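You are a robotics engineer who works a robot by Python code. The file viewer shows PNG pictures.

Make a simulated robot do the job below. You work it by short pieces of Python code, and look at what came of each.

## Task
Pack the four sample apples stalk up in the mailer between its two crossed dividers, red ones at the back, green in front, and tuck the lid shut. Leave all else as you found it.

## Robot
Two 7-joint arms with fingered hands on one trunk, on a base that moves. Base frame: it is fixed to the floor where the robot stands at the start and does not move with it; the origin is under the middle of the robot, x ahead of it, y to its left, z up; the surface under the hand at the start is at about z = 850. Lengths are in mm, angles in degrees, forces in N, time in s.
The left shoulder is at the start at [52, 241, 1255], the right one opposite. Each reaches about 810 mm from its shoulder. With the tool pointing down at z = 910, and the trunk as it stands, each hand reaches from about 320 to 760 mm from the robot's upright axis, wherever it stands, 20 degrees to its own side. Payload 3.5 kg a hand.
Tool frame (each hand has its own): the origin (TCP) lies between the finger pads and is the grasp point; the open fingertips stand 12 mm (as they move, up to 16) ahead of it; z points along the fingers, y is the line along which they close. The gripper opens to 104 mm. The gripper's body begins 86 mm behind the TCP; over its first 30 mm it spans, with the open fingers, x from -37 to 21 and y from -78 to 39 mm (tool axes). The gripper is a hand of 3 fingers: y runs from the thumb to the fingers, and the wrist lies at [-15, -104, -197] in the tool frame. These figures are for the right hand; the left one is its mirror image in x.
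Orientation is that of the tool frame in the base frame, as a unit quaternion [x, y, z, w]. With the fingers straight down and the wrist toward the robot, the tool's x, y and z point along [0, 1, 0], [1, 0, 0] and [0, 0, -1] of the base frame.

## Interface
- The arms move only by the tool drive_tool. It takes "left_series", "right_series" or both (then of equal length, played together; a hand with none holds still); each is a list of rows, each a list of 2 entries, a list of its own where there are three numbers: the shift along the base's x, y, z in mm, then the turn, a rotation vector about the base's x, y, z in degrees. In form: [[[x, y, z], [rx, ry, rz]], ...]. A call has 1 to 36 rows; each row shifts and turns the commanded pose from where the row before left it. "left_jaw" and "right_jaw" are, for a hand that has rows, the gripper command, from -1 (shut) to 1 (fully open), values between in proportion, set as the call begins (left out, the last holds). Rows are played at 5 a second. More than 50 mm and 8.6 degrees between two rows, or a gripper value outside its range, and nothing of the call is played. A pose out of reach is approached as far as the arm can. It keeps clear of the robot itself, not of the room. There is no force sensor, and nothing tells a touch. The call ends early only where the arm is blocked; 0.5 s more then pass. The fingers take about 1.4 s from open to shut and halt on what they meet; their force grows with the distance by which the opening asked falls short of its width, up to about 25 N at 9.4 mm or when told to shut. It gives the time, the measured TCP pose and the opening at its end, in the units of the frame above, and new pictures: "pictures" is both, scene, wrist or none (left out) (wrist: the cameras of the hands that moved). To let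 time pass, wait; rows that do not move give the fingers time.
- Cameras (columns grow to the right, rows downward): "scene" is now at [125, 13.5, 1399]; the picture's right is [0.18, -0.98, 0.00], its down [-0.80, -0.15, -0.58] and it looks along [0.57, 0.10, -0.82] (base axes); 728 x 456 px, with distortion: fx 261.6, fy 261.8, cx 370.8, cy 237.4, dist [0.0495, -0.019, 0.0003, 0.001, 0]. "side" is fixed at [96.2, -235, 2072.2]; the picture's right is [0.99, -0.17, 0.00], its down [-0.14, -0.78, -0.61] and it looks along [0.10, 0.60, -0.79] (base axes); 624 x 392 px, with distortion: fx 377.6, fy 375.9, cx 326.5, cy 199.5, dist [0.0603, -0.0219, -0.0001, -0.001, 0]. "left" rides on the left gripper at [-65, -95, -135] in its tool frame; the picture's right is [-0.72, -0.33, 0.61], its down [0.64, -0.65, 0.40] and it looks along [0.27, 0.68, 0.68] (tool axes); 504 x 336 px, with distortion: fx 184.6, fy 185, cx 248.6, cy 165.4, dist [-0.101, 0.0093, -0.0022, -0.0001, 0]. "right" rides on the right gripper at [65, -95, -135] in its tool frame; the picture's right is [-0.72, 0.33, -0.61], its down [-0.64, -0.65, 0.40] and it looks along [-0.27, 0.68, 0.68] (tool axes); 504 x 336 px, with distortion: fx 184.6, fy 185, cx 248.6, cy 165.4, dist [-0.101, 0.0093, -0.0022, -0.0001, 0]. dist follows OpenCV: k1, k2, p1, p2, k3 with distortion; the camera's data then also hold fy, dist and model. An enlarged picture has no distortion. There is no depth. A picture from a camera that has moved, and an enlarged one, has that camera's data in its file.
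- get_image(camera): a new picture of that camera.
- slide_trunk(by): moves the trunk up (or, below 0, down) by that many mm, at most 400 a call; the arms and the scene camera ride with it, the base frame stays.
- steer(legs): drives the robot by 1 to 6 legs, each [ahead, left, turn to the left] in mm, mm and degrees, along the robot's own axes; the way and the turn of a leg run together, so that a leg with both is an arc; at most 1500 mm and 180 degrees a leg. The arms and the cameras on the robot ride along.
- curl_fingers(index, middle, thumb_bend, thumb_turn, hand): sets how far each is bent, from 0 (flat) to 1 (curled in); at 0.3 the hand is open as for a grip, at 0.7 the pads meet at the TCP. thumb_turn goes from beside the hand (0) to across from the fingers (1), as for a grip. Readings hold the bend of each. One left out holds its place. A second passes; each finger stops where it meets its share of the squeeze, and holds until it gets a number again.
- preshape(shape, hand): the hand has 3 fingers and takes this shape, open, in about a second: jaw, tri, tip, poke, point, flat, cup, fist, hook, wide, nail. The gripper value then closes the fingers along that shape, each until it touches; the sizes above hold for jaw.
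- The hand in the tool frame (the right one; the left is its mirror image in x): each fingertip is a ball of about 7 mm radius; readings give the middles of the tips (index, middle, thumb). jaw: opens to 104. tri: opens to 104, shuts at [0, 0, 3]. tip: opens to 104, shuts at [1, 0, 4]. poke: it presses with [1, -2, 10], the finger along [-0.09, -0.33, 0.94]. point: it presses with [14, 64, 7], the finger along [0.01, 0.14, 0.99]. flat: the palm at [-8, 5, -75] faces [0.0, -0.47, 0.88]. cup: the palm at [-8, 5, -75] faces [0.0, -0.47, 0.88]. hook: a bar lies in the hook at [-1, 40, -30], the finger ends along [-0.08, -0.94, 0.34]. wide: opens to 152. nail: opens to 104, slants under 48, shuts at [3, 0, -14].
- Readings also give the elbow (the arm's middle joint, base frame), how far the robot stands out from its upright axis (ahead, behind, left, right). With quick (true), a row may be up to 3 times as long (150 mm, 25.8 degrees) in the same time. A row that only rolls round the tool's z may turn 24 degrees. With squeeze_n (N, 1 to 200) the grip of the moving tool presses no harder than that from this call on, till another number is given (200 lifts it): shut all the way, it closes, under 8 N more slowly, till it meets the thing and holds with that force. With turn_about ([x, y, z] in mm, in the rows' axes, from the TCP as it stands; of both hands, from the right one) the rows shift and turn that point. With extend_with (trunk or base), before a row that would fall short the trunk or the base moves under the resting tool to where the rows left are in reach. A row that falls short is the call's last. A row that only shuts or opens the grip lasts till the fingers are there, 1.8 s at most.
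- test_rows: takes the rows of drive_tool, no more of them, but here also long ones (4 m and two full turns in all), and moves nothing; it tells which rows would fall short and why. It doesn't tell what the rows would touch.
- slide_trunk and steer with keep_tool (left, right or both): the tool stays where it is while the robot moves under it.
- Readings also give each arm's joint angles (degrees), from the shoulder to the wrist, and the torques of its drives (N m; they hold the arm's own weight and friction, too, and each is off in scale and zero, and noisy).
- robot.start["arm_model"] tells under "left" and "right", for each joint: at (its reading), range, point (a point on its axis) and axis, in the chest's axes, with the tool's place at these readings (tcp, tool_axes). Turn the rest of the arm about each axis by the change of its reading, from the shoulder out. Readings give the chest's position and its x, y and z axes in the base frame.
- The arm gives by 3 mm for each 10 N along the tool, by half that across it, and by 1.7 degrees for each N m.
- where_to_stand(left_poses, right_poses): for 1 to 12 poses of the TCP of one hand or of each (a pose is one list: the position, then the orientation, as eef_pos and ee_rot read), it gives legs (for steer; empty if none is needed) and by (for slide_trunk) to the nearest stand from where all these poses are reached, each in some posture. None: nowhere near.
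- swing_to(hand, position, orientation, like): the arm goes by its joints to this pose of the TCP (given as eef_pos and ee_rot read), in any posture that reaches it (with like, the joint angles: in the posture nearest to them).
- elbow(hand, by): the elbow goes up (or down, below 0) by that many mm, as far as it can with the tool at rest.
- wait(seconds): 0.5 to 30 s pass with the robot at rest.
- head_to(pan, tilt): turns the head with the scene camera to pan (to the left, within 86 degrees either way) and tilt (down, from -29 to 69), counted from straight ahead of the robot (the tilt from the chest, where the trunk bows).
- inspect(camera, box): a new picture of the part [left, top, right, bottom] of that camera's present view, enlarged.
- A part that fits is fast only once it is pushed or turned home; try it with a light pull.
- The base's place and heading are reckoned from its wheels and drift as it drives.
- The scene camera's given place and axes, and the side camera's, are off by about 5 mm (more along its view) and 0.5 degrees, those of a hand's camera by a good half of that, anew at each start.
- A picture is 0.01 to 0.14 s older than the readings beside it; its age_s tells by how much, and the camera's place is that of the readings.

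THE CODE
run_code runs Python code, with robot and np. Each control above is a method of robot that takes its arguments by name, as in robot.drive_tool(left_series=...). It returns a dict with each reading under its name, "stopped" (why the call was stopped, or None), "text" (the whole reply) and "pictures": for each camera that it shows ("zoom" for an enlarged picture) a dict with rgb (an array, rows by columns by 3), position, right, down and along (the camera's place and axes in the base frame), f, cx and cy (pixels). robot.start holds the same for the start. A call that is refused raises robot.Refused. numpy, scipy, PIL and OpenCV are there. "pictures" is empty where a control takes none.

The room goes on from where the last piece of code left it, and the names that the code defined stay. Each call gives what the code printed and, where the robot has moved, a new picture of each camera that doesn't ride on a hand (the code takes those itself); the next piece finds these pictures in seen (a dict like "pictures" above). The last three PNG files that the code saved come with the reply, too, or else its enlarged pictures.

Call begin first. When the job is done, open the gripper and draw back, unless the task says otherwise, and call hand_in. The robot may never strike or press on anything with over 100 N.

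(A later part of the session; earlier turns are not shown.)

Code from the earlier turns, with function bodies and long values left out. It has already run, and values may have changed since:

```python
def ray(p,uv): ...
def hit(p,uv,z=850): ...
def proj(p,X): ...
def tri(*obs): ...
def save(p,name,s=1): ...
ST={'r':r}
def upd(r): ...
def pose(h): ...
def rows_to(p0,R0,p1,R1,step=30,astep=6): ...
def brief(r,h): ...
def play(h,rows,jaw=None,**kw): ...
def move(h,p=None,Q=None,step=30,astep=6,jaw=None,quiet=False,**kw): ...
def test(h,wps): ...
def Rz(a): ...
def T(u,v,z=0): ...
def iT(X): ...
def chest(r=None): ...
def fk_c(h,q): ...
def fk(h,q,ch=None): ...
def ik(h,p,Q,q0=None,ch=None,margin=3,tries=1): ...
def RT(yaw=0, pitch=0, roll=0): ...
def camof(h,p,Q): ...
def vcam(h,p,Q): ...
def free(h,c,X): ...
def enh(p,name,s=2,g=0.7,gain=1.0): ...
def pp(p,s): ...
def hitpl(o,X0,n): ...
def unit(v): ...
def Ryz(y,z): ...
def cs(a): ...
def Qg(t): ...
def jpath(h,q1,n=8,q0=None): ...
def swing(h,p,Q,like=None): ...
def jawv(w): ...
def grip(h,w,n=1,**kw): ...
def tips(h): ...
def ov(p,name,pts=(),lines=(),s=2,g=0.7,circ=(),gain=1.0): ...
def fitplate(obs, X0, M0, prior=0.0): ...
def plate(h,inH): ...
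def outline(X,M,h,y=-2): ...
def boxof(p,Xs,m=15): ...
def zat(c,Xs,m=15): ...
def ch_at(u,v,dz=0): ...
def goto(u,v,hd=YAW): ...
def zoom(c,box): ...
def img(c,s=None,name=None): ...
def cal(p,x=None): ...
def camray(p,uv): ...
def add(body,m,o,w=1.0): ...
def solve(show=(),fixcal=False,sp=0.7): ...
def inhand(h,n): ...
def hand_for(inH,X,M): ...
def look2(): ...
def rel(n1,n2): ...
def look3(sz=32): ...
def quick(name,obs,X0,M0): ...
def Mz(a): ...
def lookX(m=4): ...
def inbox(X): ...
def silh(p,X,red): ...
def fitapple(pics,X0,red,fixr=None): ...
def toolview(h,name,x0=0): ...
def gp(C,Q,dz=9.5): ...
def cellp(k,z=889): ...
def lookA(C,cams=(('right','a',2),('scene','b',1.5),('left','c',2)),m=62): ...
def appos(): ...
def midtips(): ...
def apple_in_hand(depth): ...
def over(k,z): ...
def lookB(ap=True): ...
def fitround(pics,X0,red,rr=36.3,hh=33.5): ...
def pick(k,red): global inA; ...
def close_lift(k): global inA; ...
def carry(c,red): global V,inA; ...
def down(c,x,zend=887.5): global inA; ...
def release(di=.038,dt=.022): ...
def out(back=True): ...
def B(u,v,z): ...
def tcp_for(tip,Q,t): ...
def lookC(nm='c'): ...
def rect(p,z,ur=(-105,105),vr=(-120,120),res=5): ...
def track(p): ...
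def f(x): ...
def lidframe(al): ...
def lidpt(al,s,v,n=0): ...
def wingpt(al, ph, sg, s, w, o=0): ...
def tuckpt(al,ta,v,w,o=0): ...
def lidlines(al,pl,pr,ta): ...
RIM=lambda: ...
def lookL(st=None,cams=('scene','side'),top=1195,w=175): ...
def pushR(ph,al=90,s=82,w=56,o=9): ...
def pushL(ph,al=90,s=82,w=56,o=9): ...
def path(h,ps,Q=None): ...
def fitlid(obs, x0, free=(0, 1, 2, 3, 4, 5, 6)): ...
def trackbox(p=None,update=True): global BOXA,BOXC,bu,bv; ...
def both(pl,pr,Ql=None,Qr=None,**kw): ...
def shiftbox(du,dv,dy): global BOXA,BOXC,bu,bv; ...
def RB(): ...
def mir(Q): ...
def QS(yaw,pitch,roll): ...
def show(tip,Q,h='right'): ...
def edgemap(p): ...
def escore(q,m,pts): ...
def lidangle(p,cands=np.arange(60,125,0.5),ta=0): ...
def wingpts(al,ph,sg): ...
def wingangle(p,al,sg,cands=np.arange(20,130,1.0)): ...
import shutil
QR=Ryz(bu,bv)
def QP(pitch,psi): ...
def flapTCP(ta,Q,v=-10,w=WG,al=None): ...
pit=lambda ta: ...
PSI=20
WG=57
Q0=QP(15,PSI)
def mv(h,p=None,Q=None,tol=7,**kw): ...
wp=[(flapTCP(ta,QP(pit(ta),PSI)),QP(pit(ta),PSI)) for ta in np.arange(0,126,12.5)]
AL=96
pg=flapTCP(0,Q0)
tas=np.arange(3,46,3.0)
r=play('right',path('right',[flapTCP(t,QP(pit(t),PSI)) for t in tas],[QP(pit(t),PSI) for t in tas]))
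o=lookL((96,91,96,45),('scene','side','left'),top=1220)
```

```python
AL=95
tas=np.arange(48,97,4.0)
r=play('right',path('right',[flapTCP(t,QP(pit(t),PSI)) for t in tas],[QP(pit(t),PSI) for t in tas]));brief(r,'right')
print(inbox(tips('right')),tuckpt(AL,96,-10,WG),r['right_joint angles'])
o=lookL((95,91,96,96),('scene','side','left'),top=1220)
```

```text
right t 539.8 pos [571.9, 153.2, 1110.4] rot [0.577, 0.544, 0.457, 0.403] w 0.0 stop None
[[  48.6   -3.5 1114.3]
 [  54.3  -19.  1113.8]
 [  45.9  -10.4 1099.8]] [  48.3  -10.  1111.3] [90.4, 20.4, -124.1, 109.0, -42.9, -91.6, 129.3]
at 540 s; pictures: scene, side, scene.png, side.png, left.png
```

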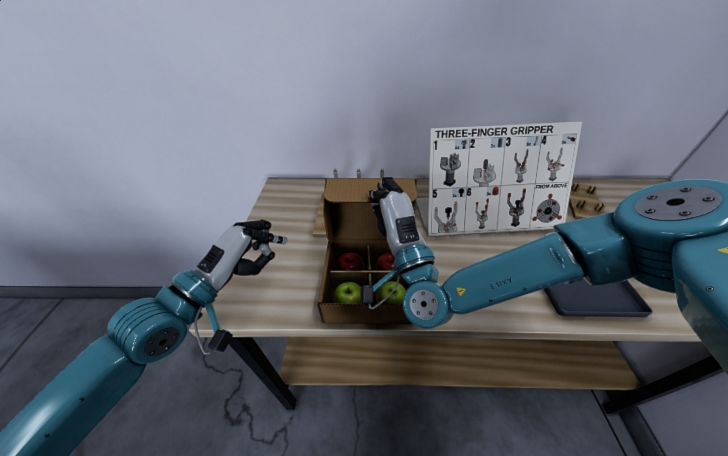

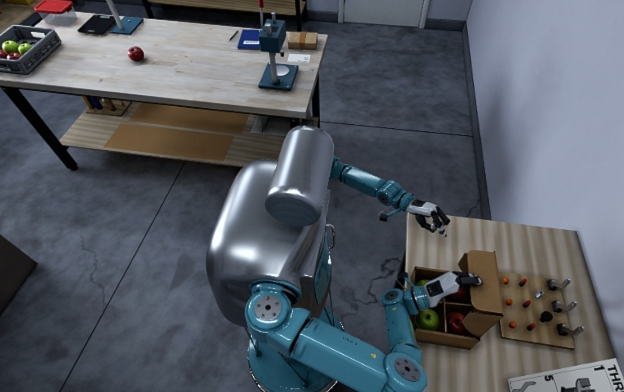

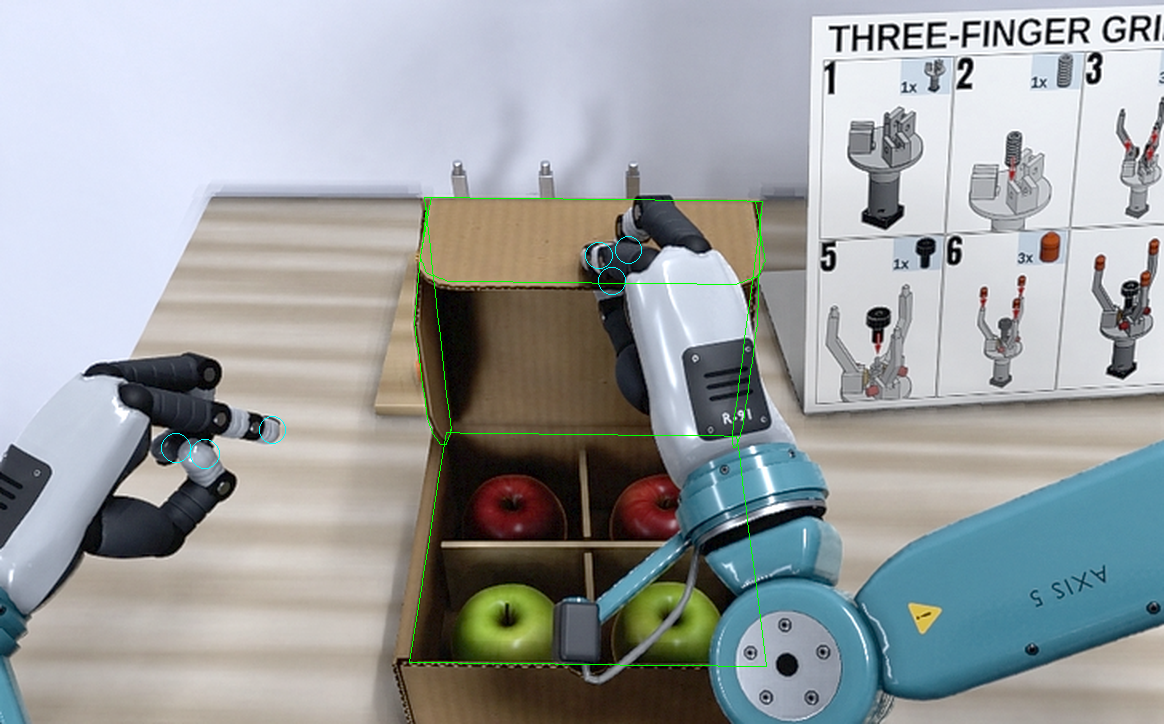

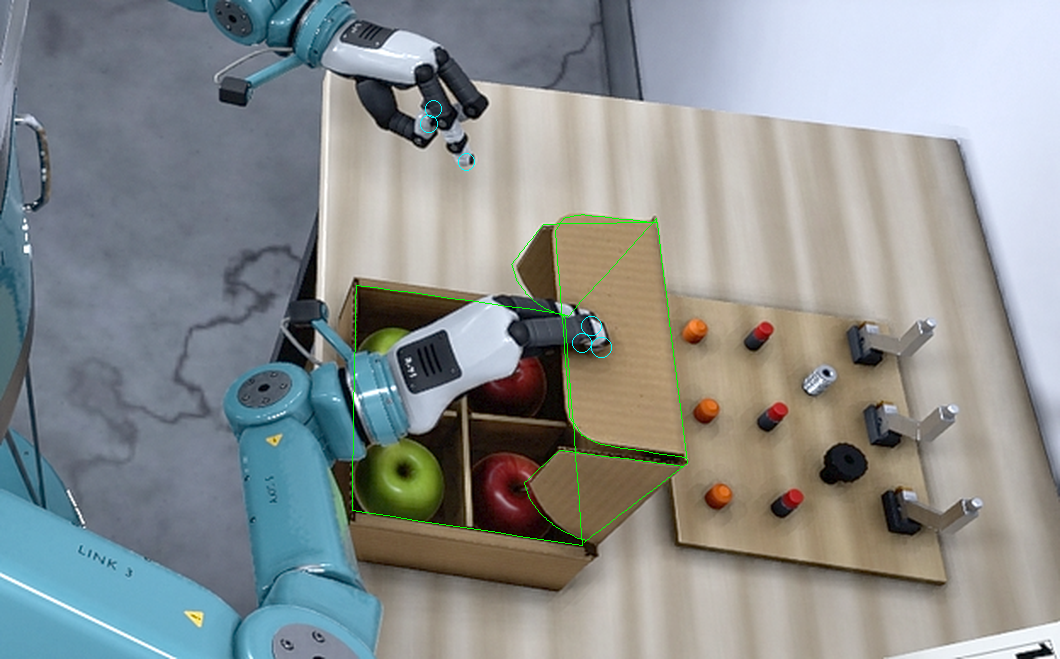

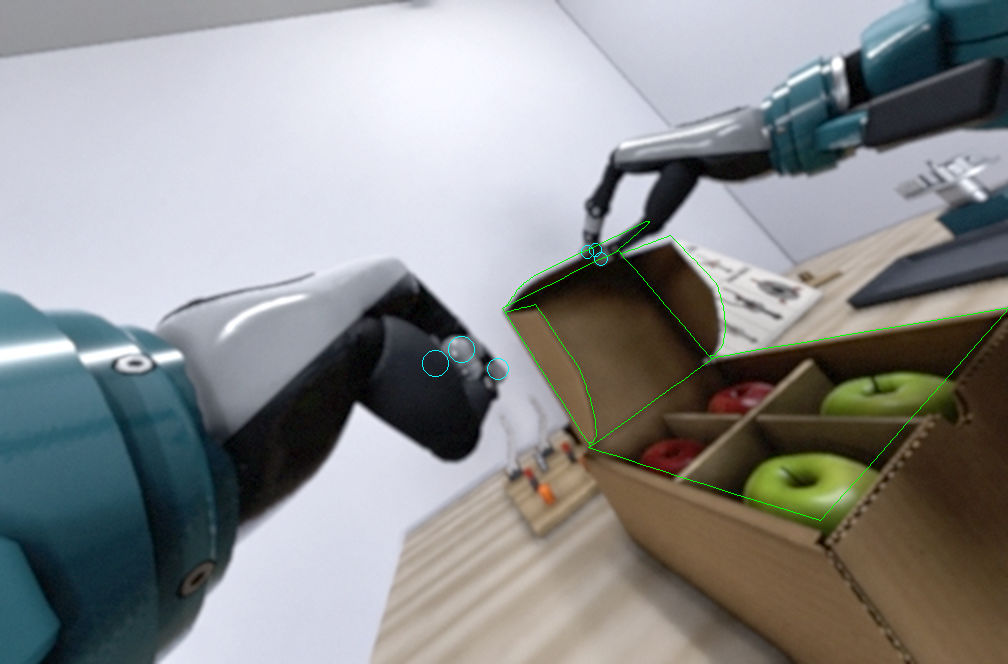

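```python
tas=np.array([90,84,78,72,67,63.])
r=play('right',path('right',[flapTCP(t,QP(pit(t),PSI)) for t in tas],[QP(pit(t),PSI) for t in tas]));brief(r,'right')
grip('right',60)
p,Q=pose('right')
mv('right',p-Q.apply([0,0,50]),Q,step=15)
def flapangle(p,al,cands=np.arange(20,125,1.0)):
    q=cal(p);m=edgemap(p)
    sc=[escore(q,m,[tuckpt(al,ta,sg*92,w) for sg in(1,-1) for w in np.linspace(20,55,8)]+[tuckpt(al,ta,v,76) for v in np.linspace(-65,65,24)]) for ta in cands]
    return float(cands[int(np.argmax(sc))]),round(float(max(sc)))
o=lookL((95,91,96,63),('scene','side','left'),top=1220)
print([flapangle(o[c],95) for c in o])
```

```text
right t 541.5 pos [578.3, 151.5, 1143.3] rot [0.673, 0.571, 0.383, 0.273] w 0.0 stop None
grip right 60.0 [[6.3, 36.2, 4.2], [-11.3, 37.0, 4.0], [0.4, -38.2, 3.0]] [0.47, 0.47, 0.47, 1.0]
right t 544.5 pos [535.3, 146.7, 1170.1] rot [0.672, 0.571, 0.384, 0.273] w 60.0 stop None
[(63.0, 78), (64.0, 76), (60.0, 100)]
at 544 s; pictures: scene, side, scene.png, side.png, left.png
```

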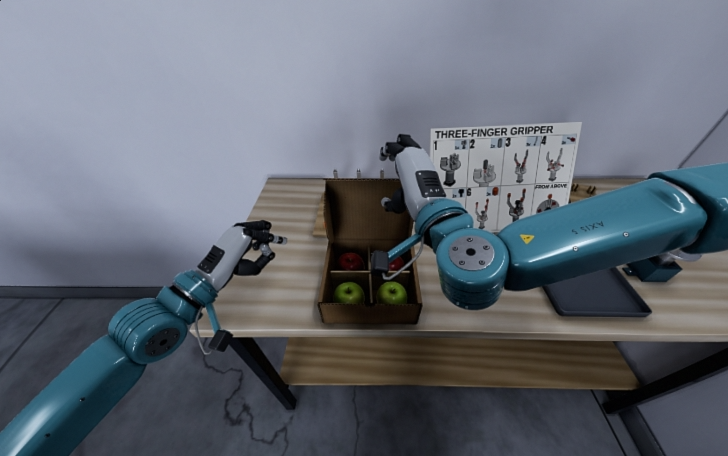

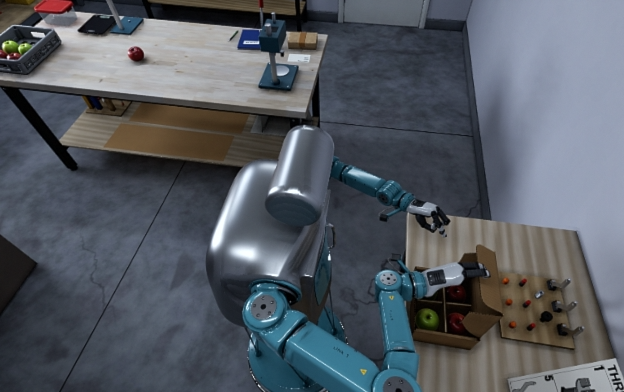

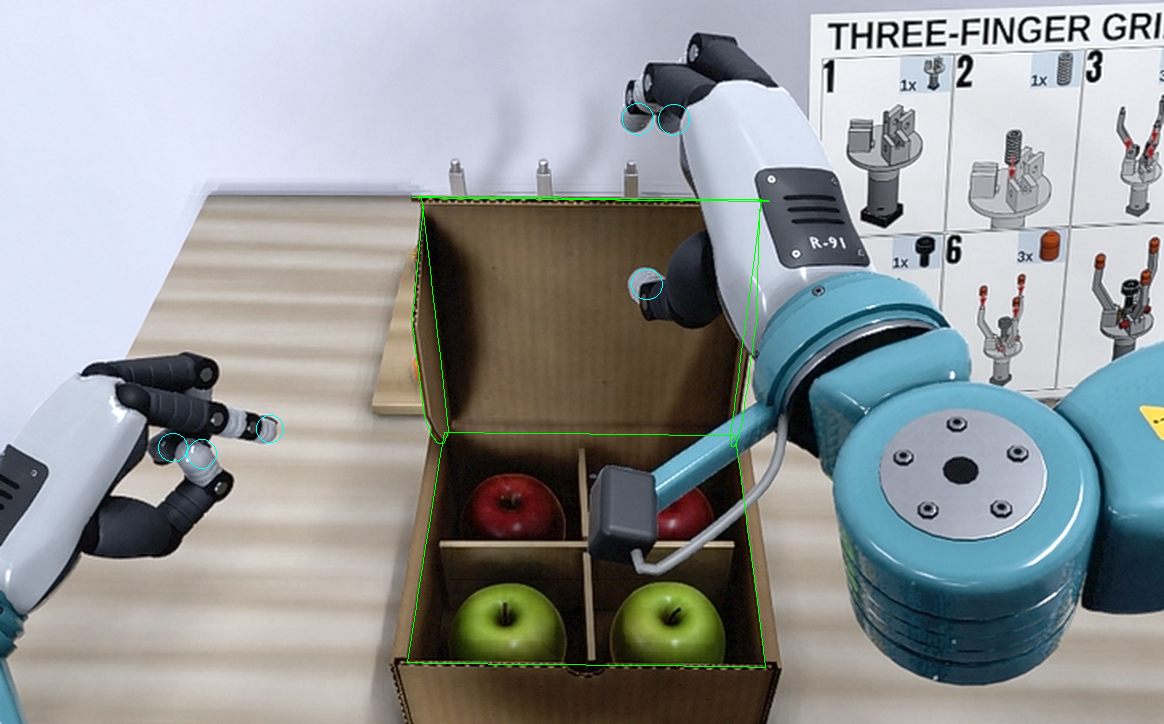

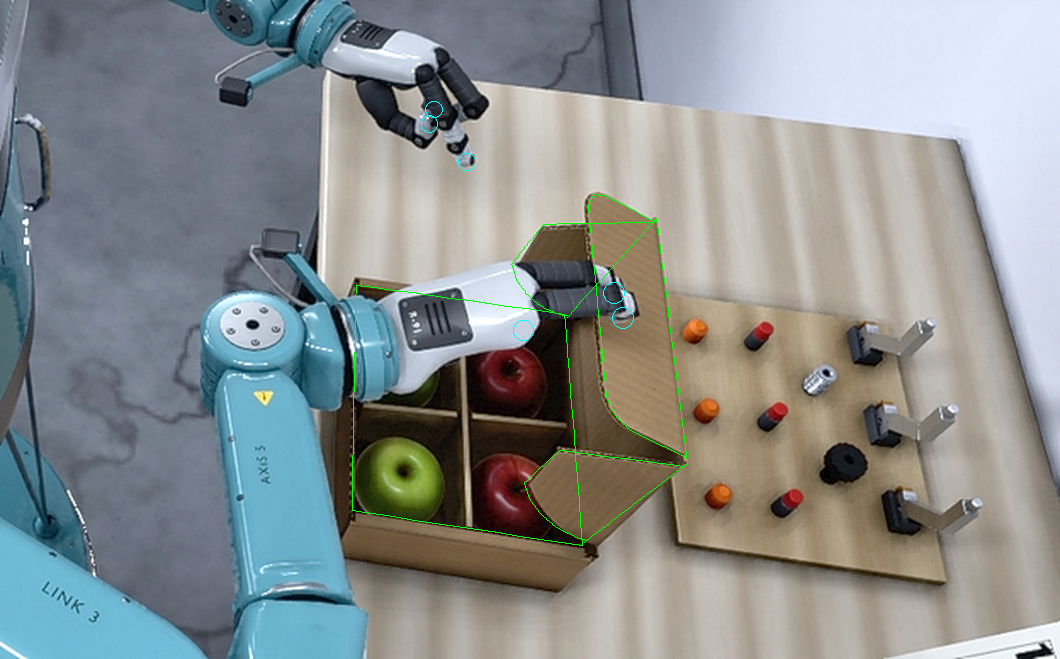

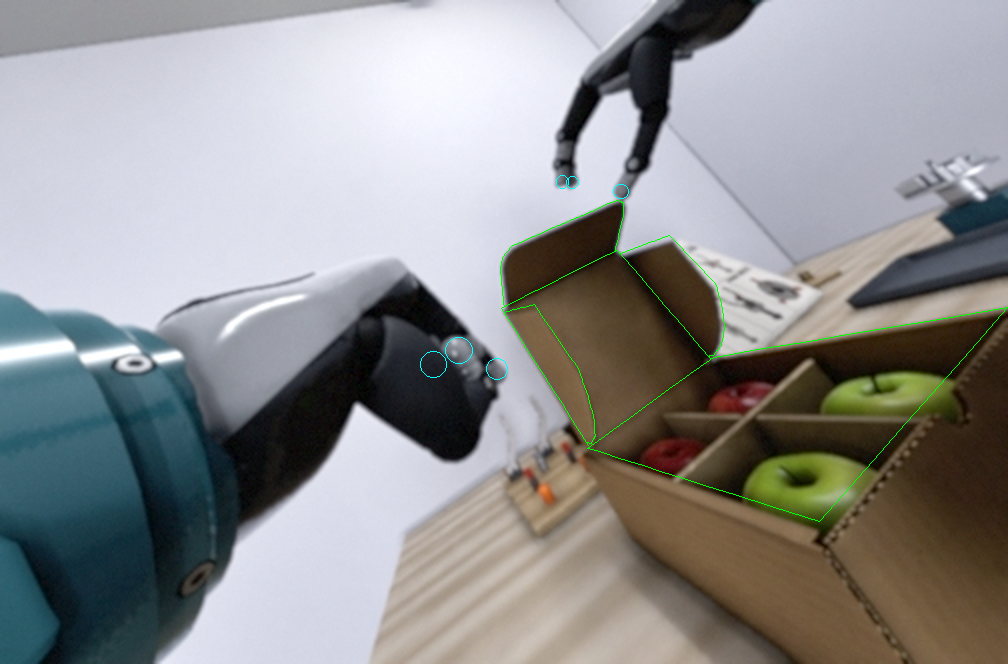

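```python
p,Q=pose('right')
test('right',[(B(-10,-230,1130),Q)])
mv('right',B(-10,-230,1130),Q,tol=40)
print(ST['r']['right_joint angles'])
trackbox()
zs={}
for sg,n in((1,'wl'),(-1,'wr')):
    z=zat('scene',[B(*wingpt(95,ph,sg,s,w)) for ph in(80,100) for s,w in((0,0),(175,0),(73,74),(141,74))],4);zs[n]=z
    ov(cal(z),n,lines=lidlines(95,90,90,63)+[RIM()],s=1.6)
```

```text
every row is in reach
right fingertips at the last pose, as now bent (base frame): [[472.0, -38.0, 1159.0], [471.0, -54.0, 1155.0], [428.0, -29.0, 1098.0]]
right t 546.4 pos [448.6, -37.7, 1131.2] rot [0.674, 0.572, 0.381, 0.272] w 60.0 stop None
[102.7, 77.1, -122.9, 137.5, -36.7, -50.8, 127.4]
box moved 0.7 -0.1 -0.06 score [0.91, 0.93] ok now [444.7 342.7] 0.07
at 546 s; pictures: scene, side, wl.png, wr.png
```

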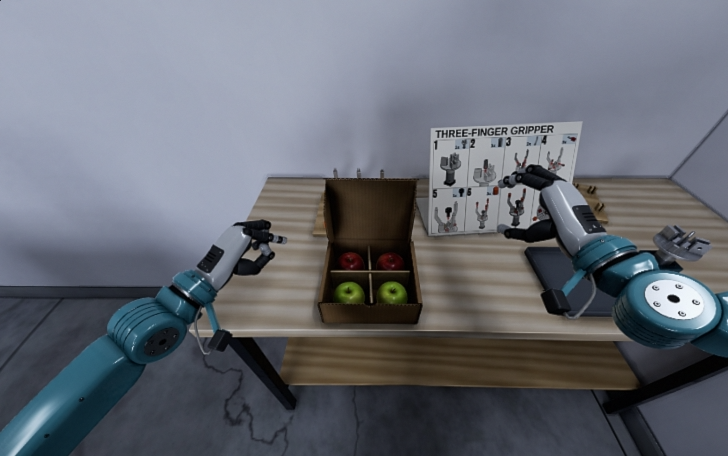

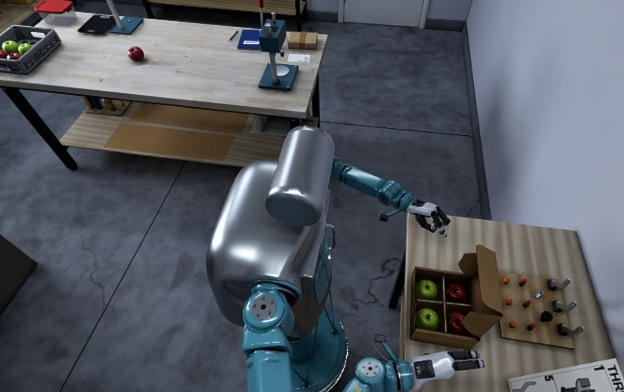

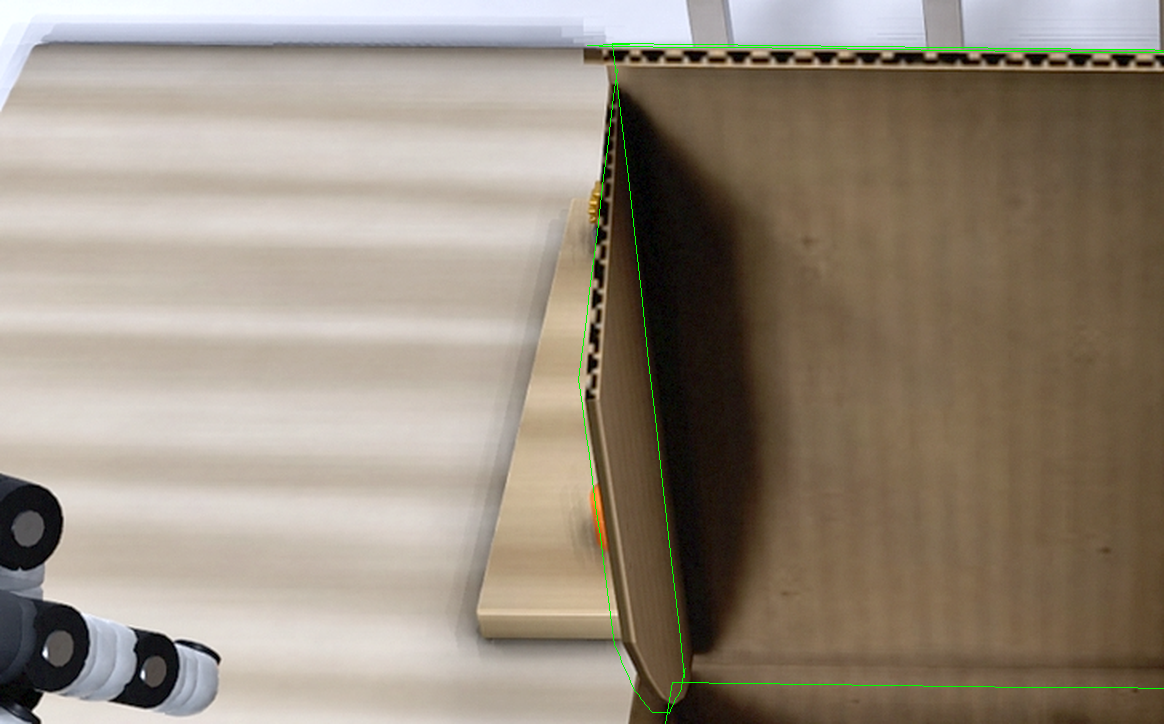

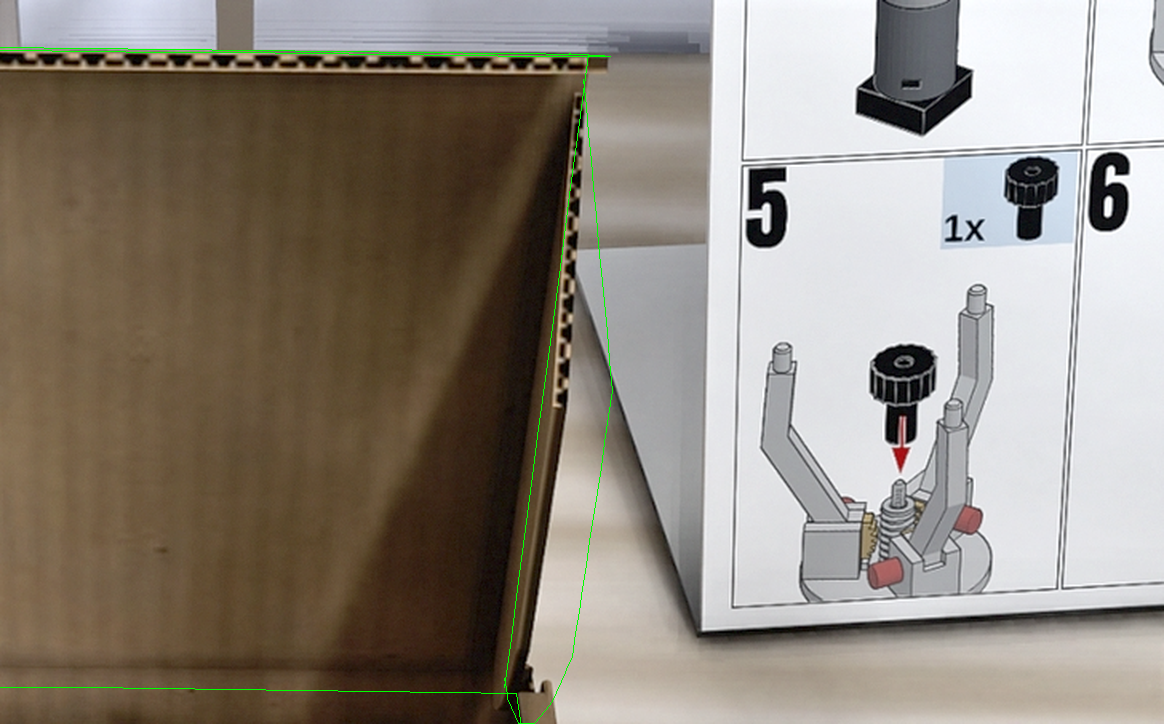

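```python
AL=95
Qsl=mir(QS(45,60,8));tl=np.array([-2.5,1,3])
outL=lambda ph,o=-9,s=92,w=56:B(*wingpt(AL,ph,-1,s,w,o))-Qsl.apply(tl)
print(inbox(outL(96,-30)),inbox(outL(60)))
test('left',[(B(-20,30,1045),Qsl),(outL(96,-30),Qsl),(outL(60),Qsl)])
mv('left',B(-20,30,1045),Qsl);mv('left',outL(96,-25),Qsl)
r=play('left',path('left',[outL(96,-16),outL(96,-10)]+[outL(ph) for ph in np.arange(92,61,-5)],Qsl));print(inbox(tips('left')))
o=lookL((95,92,62,63),('scene',));print(wingangle(o['scene'],95,-1,np.arange(40,90)));shutil.copy('scene.png','held.png')
r=play('left',path('left',[outL(ph) for ph in(70,78,86,94)]+[outL(96,-25)],Qsl))
mv('left',B(-20,30,1045),Qsl)
o=lookL((95,92,80,63),('scene','side'));print(wingangle(o['scene'],95,-1,np.arange(50,100)),wingangle(o['side'],95,-1,np.arange(50,100)))
```

```text
[  45.3  -56.  1034.5] [  44.8 -111.9 1034.6]
every row is in reach
left fingertips at the last pose, as now bent (base frame): [[539.0, 54.0, 1034.0], [531.0, 101.0, 1053.0], [520.0, 89.0, 1052.0]]
left t 547.9 pos [524.0, 212.6, 1045.1] rot [0.835, 0.229, 0.052, 0.497] w 0.0 stop None
left t 549.1 pos [557.8, 104.8, 1036.1] rot [0.838, 0.228, 0.055, 0.493] w 0.0 stop None
[[  43.6 -115.5 1031.1]
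 [  20.6  -73.9 1050.1]
 [  13.9  -88.  1049.8]]
(65.0, 68)
left t 554.0 pos [520.6, 216.0, 1044.5] rot [0.838, 0.23, 0.057, 0.492] w 0.0 stop None
(82.0, 75) (84.0, 53)
at 554 s; pictures: scene, side, held.png, scene.png, side.png
```

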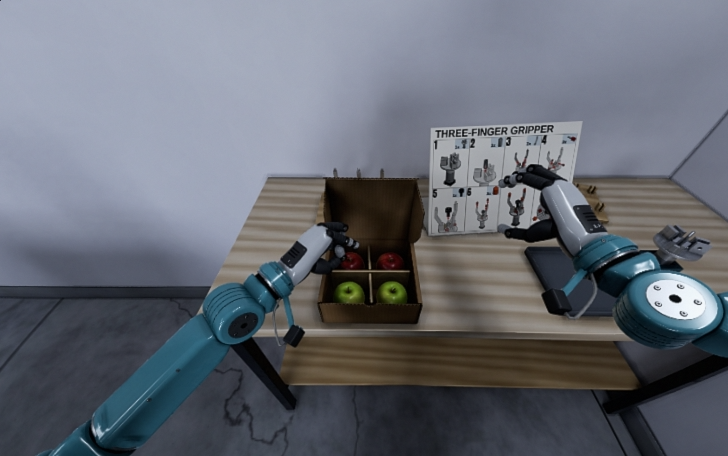

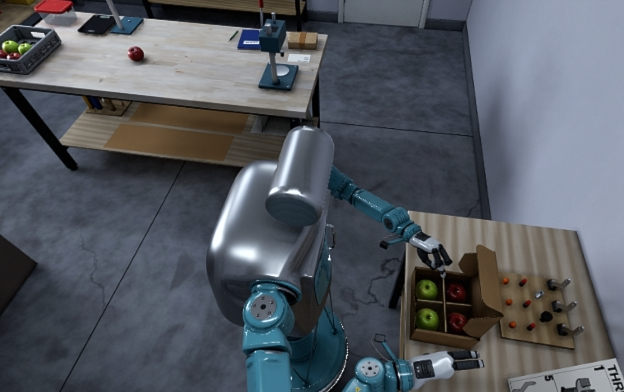

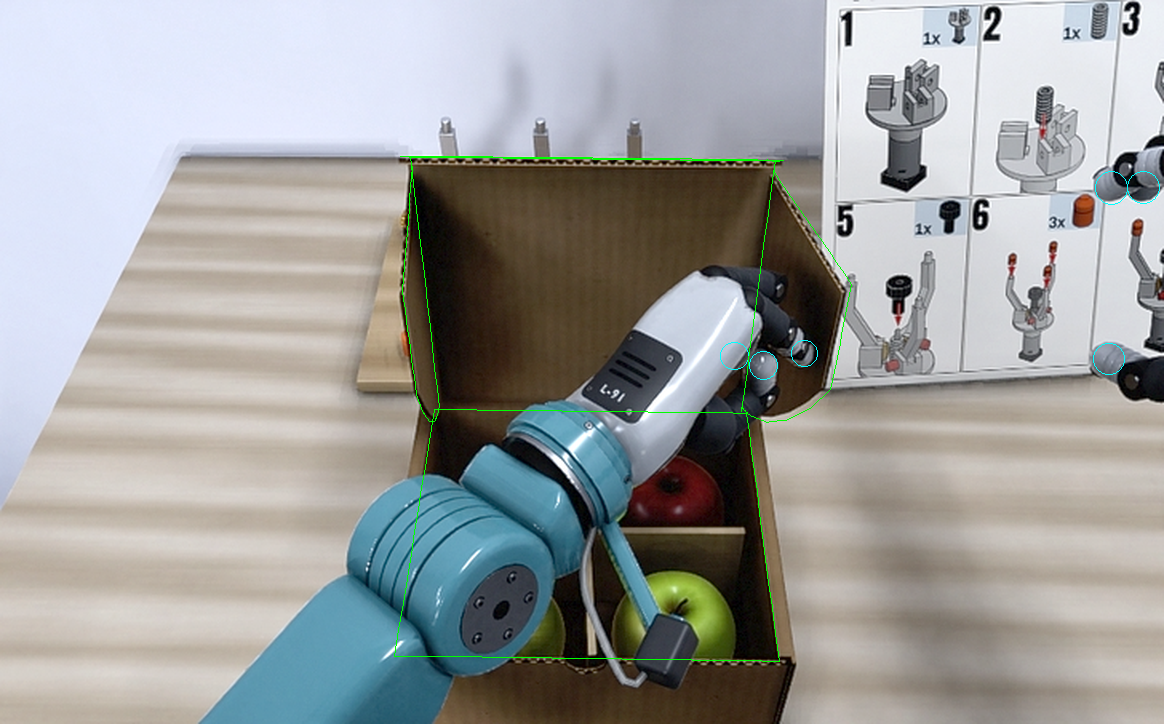

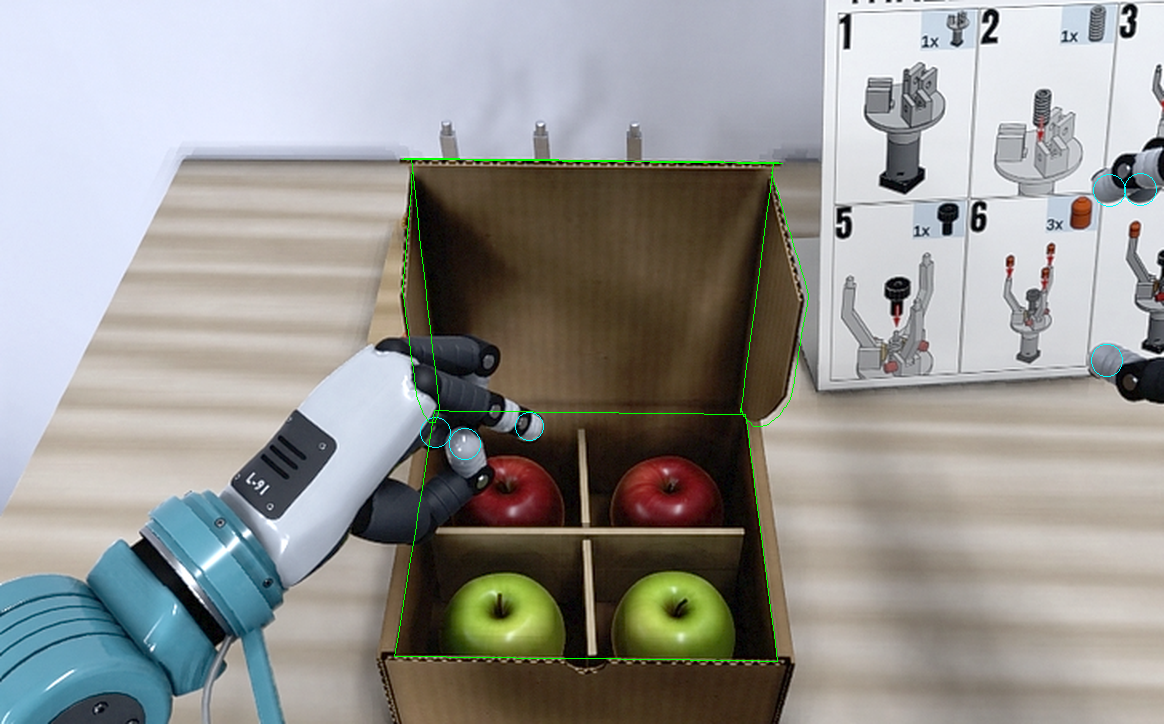

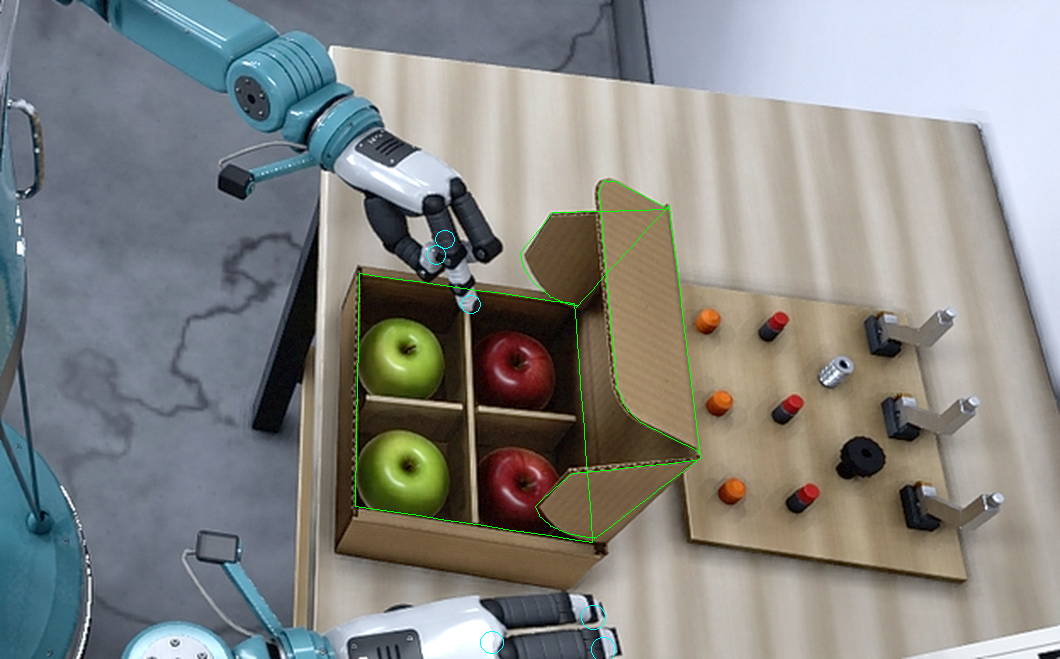

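```python
mv('left',outL(84,-25),Qsl)
r=play('left',path('left',[outL(83,-16),outL(82,-10)]+[outL(ph) for ph in np.arange(76,43,-4)],Qsl));print(inbox(tips('left')))
o=lookL((95,92,46,63),('scene',));print(wingangle(o['scene'],95,-1,np.arange(30,90)));shutil.copy('scene.png','held.png')
r=play('left',path('left',[outL(ph) for ph in(52,60,68,76,84)]+[outL(90,-25)],Qsl))
mv('left',B(-20,30,1045),Qsl);mv('left',B(-20,190,1050),Qsl)
trackbox()
o=lookL((95,92,70,63),('scene','side'));print(lidangle(o['scene'],ta=63),wingangle(o['scene'],95,-1,np.arange(50,100)),wingangle(o['side'],95,-1,np.arange(50,100)))
```

```text
left t 555.6 pos [546.4, 92.0, 1037.2] rot [0.835, 0.229, 0.053, 0.497] w 0.0 stop None
[[  53.4 -128.8 1031.5]
 [  30.8  -87.2 1050.9]
 [  24.  -101.2 1050.6]]
(48.0, 68)
left t 561.1 pos [525.3, 213.5, 1047.0] rot [0.835, 0.23, 0.055, 0.497] w 0.0 stop None
left t 562.7 pos [579.0, 360.8, 1048.1] rot [0.836, 0.229, 0.053, 0.496] w 0.0 stop None
box moved 0.0 -0.2 0.0 score [0.9, 0.93] ok now [444.7 342.5] 0.07
(np.float64(96.0), 94) (66.0, 67) (63.0, 44)
at 563 s; pictures: scene, side, held.png, scene.png, side.png
```

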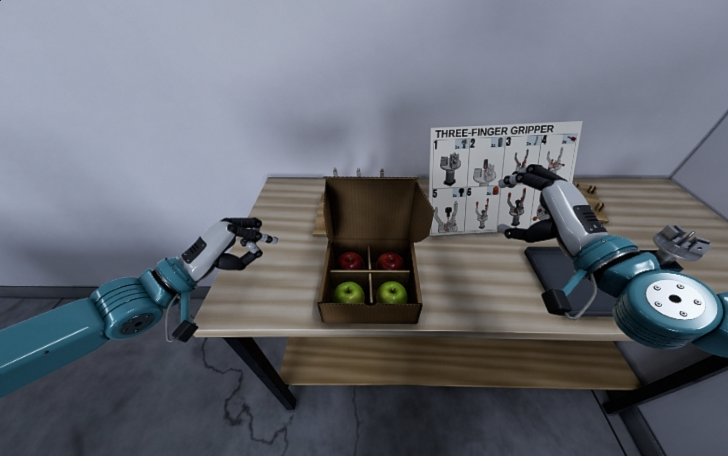

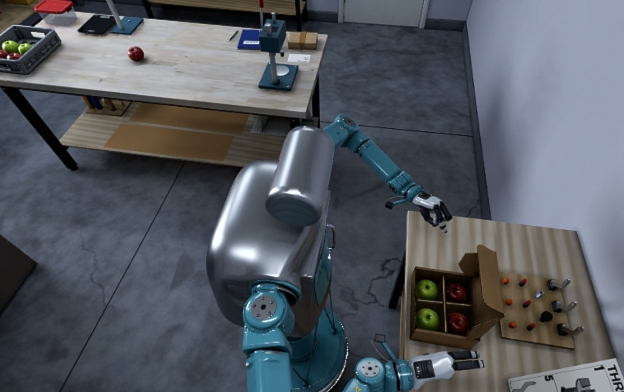

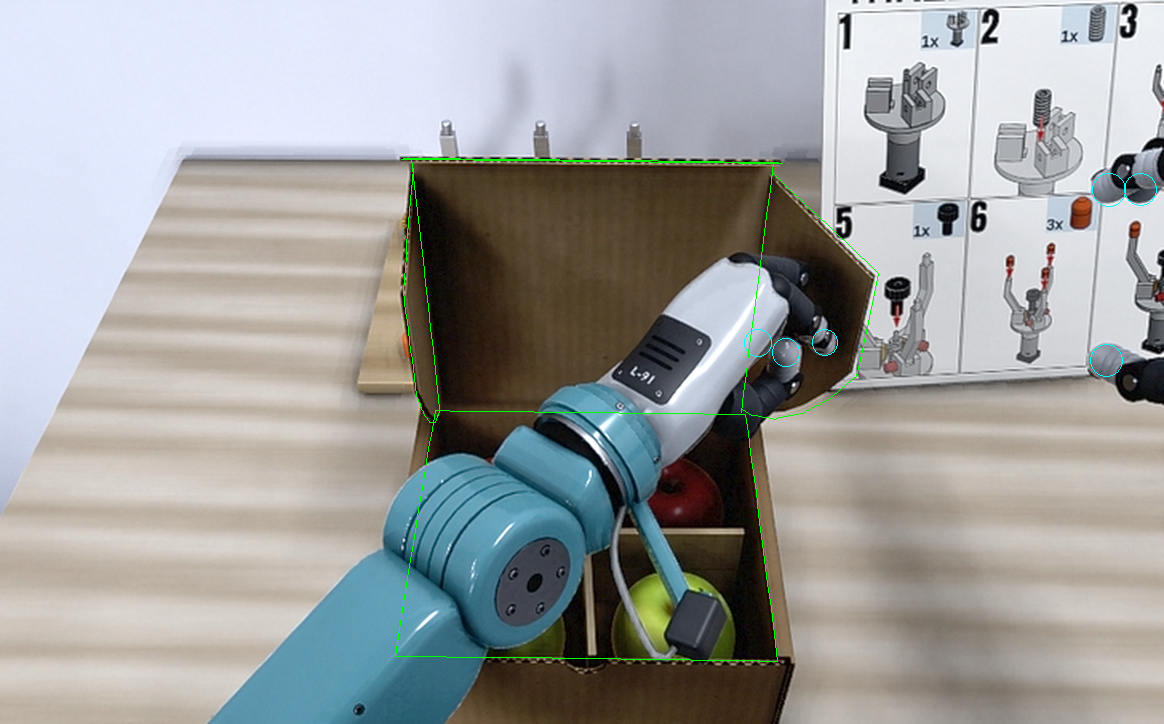

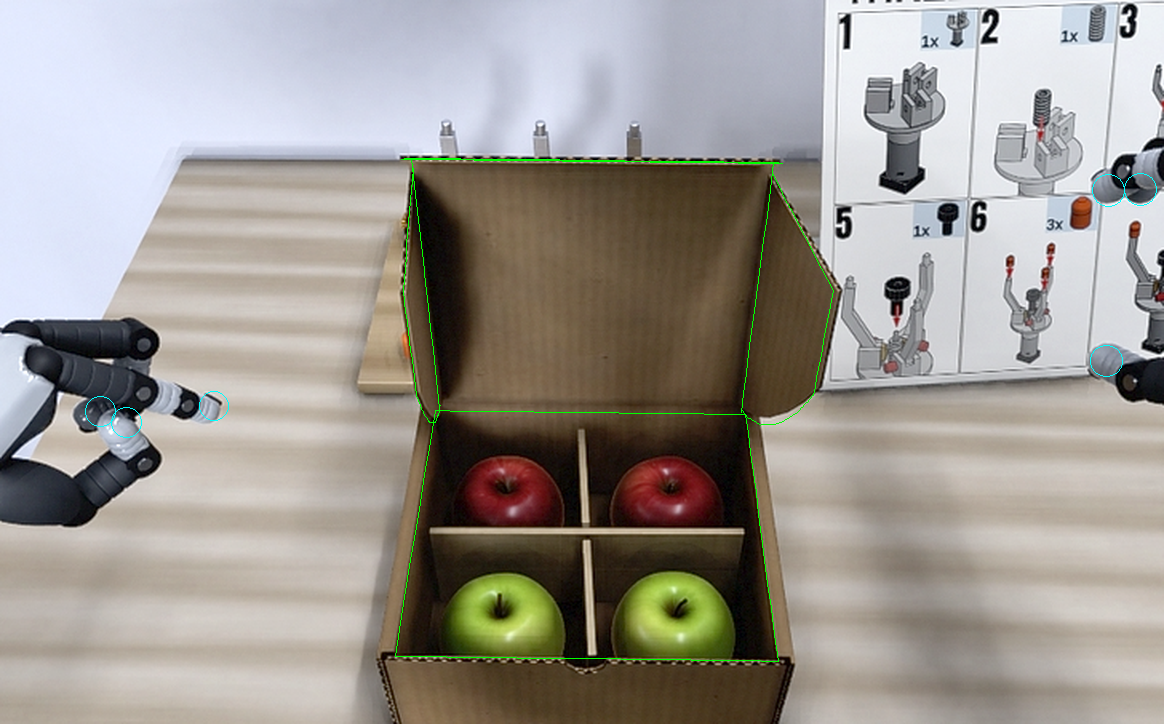

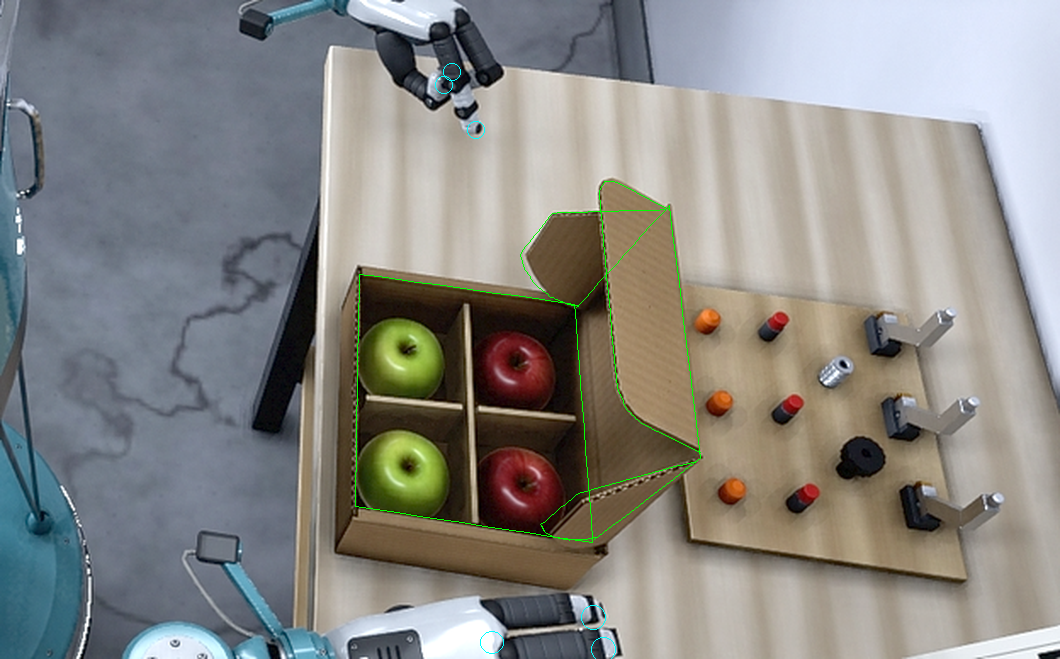

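```python
AL=96
upd(robot.preshape(shape='poke',hand='right'))
Qs=QS(45,60,8);tr_=np.array([2.5,1,3])
outR=lambda ph,o=-9,s=92,w=56:B(*wingpt(AL,ph,1,s,w,o))-Qs.apply(tr_)
test('right',[(B(-20,-190,1060),Qs),(B(-20,-30,1045),Qs),(outR(92,-25),Qs),(outR(46),Qs)])
print(ST['r']['left_joint angles'])
e,q=ik('right',B(-20,-200,1060),Qs,q0=[20,50,-40,110,90,-10,0]);print(e,q)
jpath('right',q)
```

```text
every row is in reach
right fingertips at the last pose, as now bent (base frame): [[630.0, 282.0, 1037.0], [592.0, 251.0, 1053.0], [590.0, 272.0, 1056.0]]
[26.0, 67.3, -47.5, 112.7, 47.2, 20.0, 20.6]
0.000735973052123552 [ 30.7  71.1 -52.7 114.6  54.3  21.7  16.3]
0.0 tcp [ 434.8  111.6 1131.1] cam [ 258.6  127.  1144. ] wr [ 227.7   30.6 1155. ] el [  84.4 -190.4 1249.9]
0.12 tcp [ 432.4  118.1 1080. ] cam [ 259.3  124.6 1118.4] wr [ 238.4   29.1 1146.8] el [  88.7 -188.7 1239.4]
0.25 tcp [ 421.6  129.2 1040.5] cam [ 254.5  120.9 1099.6] wr [ 248.2   26.7 1138. ] el [  91.3 -187.  1227.7]
0.38 tcp [ 407.5  143.7 1014.8] cam [ 248.   115.9 1087.2] wr [ 257.2   23.1 1128.3] el [  91.8 -185.4 1215.2]
0.5 tcp [ 395.2  159.2 1003.5] cam [ 242.8  109.7 1079.4] wr [ 264.9   17.9 1117.9] el [  90.2 -183.9 1202.2]
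0.62 tcp [ 389.1  171.7 1005.6] cam [ 240.8  102.3 1073.9] wr [ 271.2   10.6 1106.6] el [  86.2 -182.6 1189.1]
0.75 tcp [ 391.9  176.5 1018.5] cam [ 243.    94.1 1068.6] wr [ 275.7    1.1 1094.5] el [  79.8 -181.4 1176.3]
0.88 tcp [ 404.5  168.3 1038.3] cam [ 249.8   85.  1062.7] wr [ 278.2  -11.1 1081.6] el [  71.1 -180.4 1164.3]
1.0 tcp [ 424.9  142.5 1060. ] cam [ 261.5   73.7 1056. ] wr [ 278.2  -26.2 1068.2] el [  60.1 -179.6 1153.5]
at 564 s; pictures: scene, side
```

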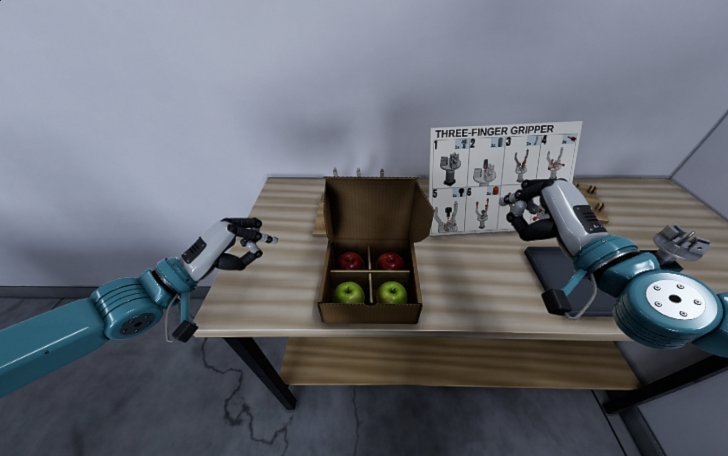

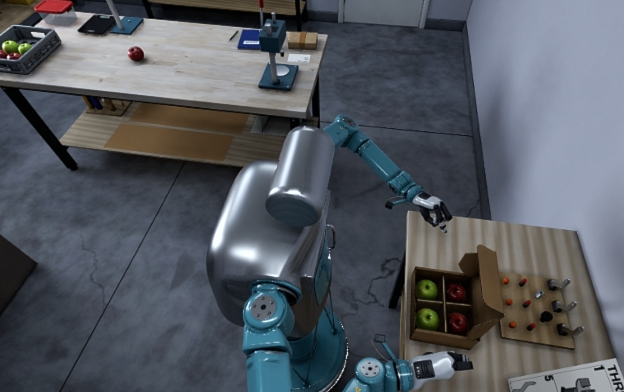

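```python
swing('right',B(-20,-200,1060),Qs,like=q)
test('right',[(B(-20,-30,1045),Qs),(outR(92,-25),Qs),(outR(46),Qs)])
mv('right',B(-20,-30,1045),Qs);mv('right',outR(92,-25),Qs)
r=play('right',path('right',[outR(92,-16),outR(92,-10)]+[outR(ph) for ph in np.arange(88,43,-4)],Qs));print(inbox(tips('right')))
o=lookL((96,46,66,63),('scene',));print(wingangle(o['scene'],96,1,np.arange(30,90)));shutil.copy('scene.png','held.png')
r=play('right',path('right',[outR(ph) for ph in(52,60,68,76,84)]+[outR(90,-25)],Qs))
mv('right',B(-20,-30,1045),Qs);mv('right',B(-25,-190,1050),Qs)
trackbox()
o=lookL((96,66,66,63),('scene','side'));print(lidangle(o['scene'],ta=63),wingangle(o['scene'],96,1,np.arange(50,100)),wingangle(o['scene'],96,-1,np.arange(50,100)))
```

```text
right t 567.0 pos [447.4, -5.4, 1059.5] rot [0.489, 0.716, 0.451, 0.212] w 0.0 stop None
  q [29.3, 70.7, -51.1, 114.2, 51.8, 21.4, 18.6] elbow [  57.4 -177.1 1152.6]
every row is in reach
right fingertips at the last pose, as now bent (base frame): [[625.0, 280.0, 1033.0], [591.0, 249.0, 1054.0], [589.0, 265.0, 1054.0]]
right t 568.6 pos [505.5, 156.6, 1044.8] rot [0.494, 0.713, 0.449, 0.214] w 0.0 stop None
right t 569.8 pos [594.0, 223.3, 1038.2] rot [0.492, 0.714, 0.45, 0.213] w 0.0 stop None
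[[  56.9  131.2 1034.1]
 [  33.7   87.6 1053.1]
 [  25.5  102.1 1052.1]]
(43.0, 65)
right t 575.8 pos [504.1, 157.4, 1043.5] rot [0.493, 0.714, 0.45, 0.213] w 0.0 stop None
right t 577.6 pos [447.1, 5.1, 1050.1] rot [0.489, 0.715, 0.452, 0.212] w 0.0 stop None
box moved 0.0 0.1 0.0 score [0.89, 0.92] ok now [444.7 342.6] 0.07
(np.float64(96.0), 77) (62.0, 70) (66.0, 67)
at 578 s; pictures: scene, side, held.png, scene.png, side.png
```

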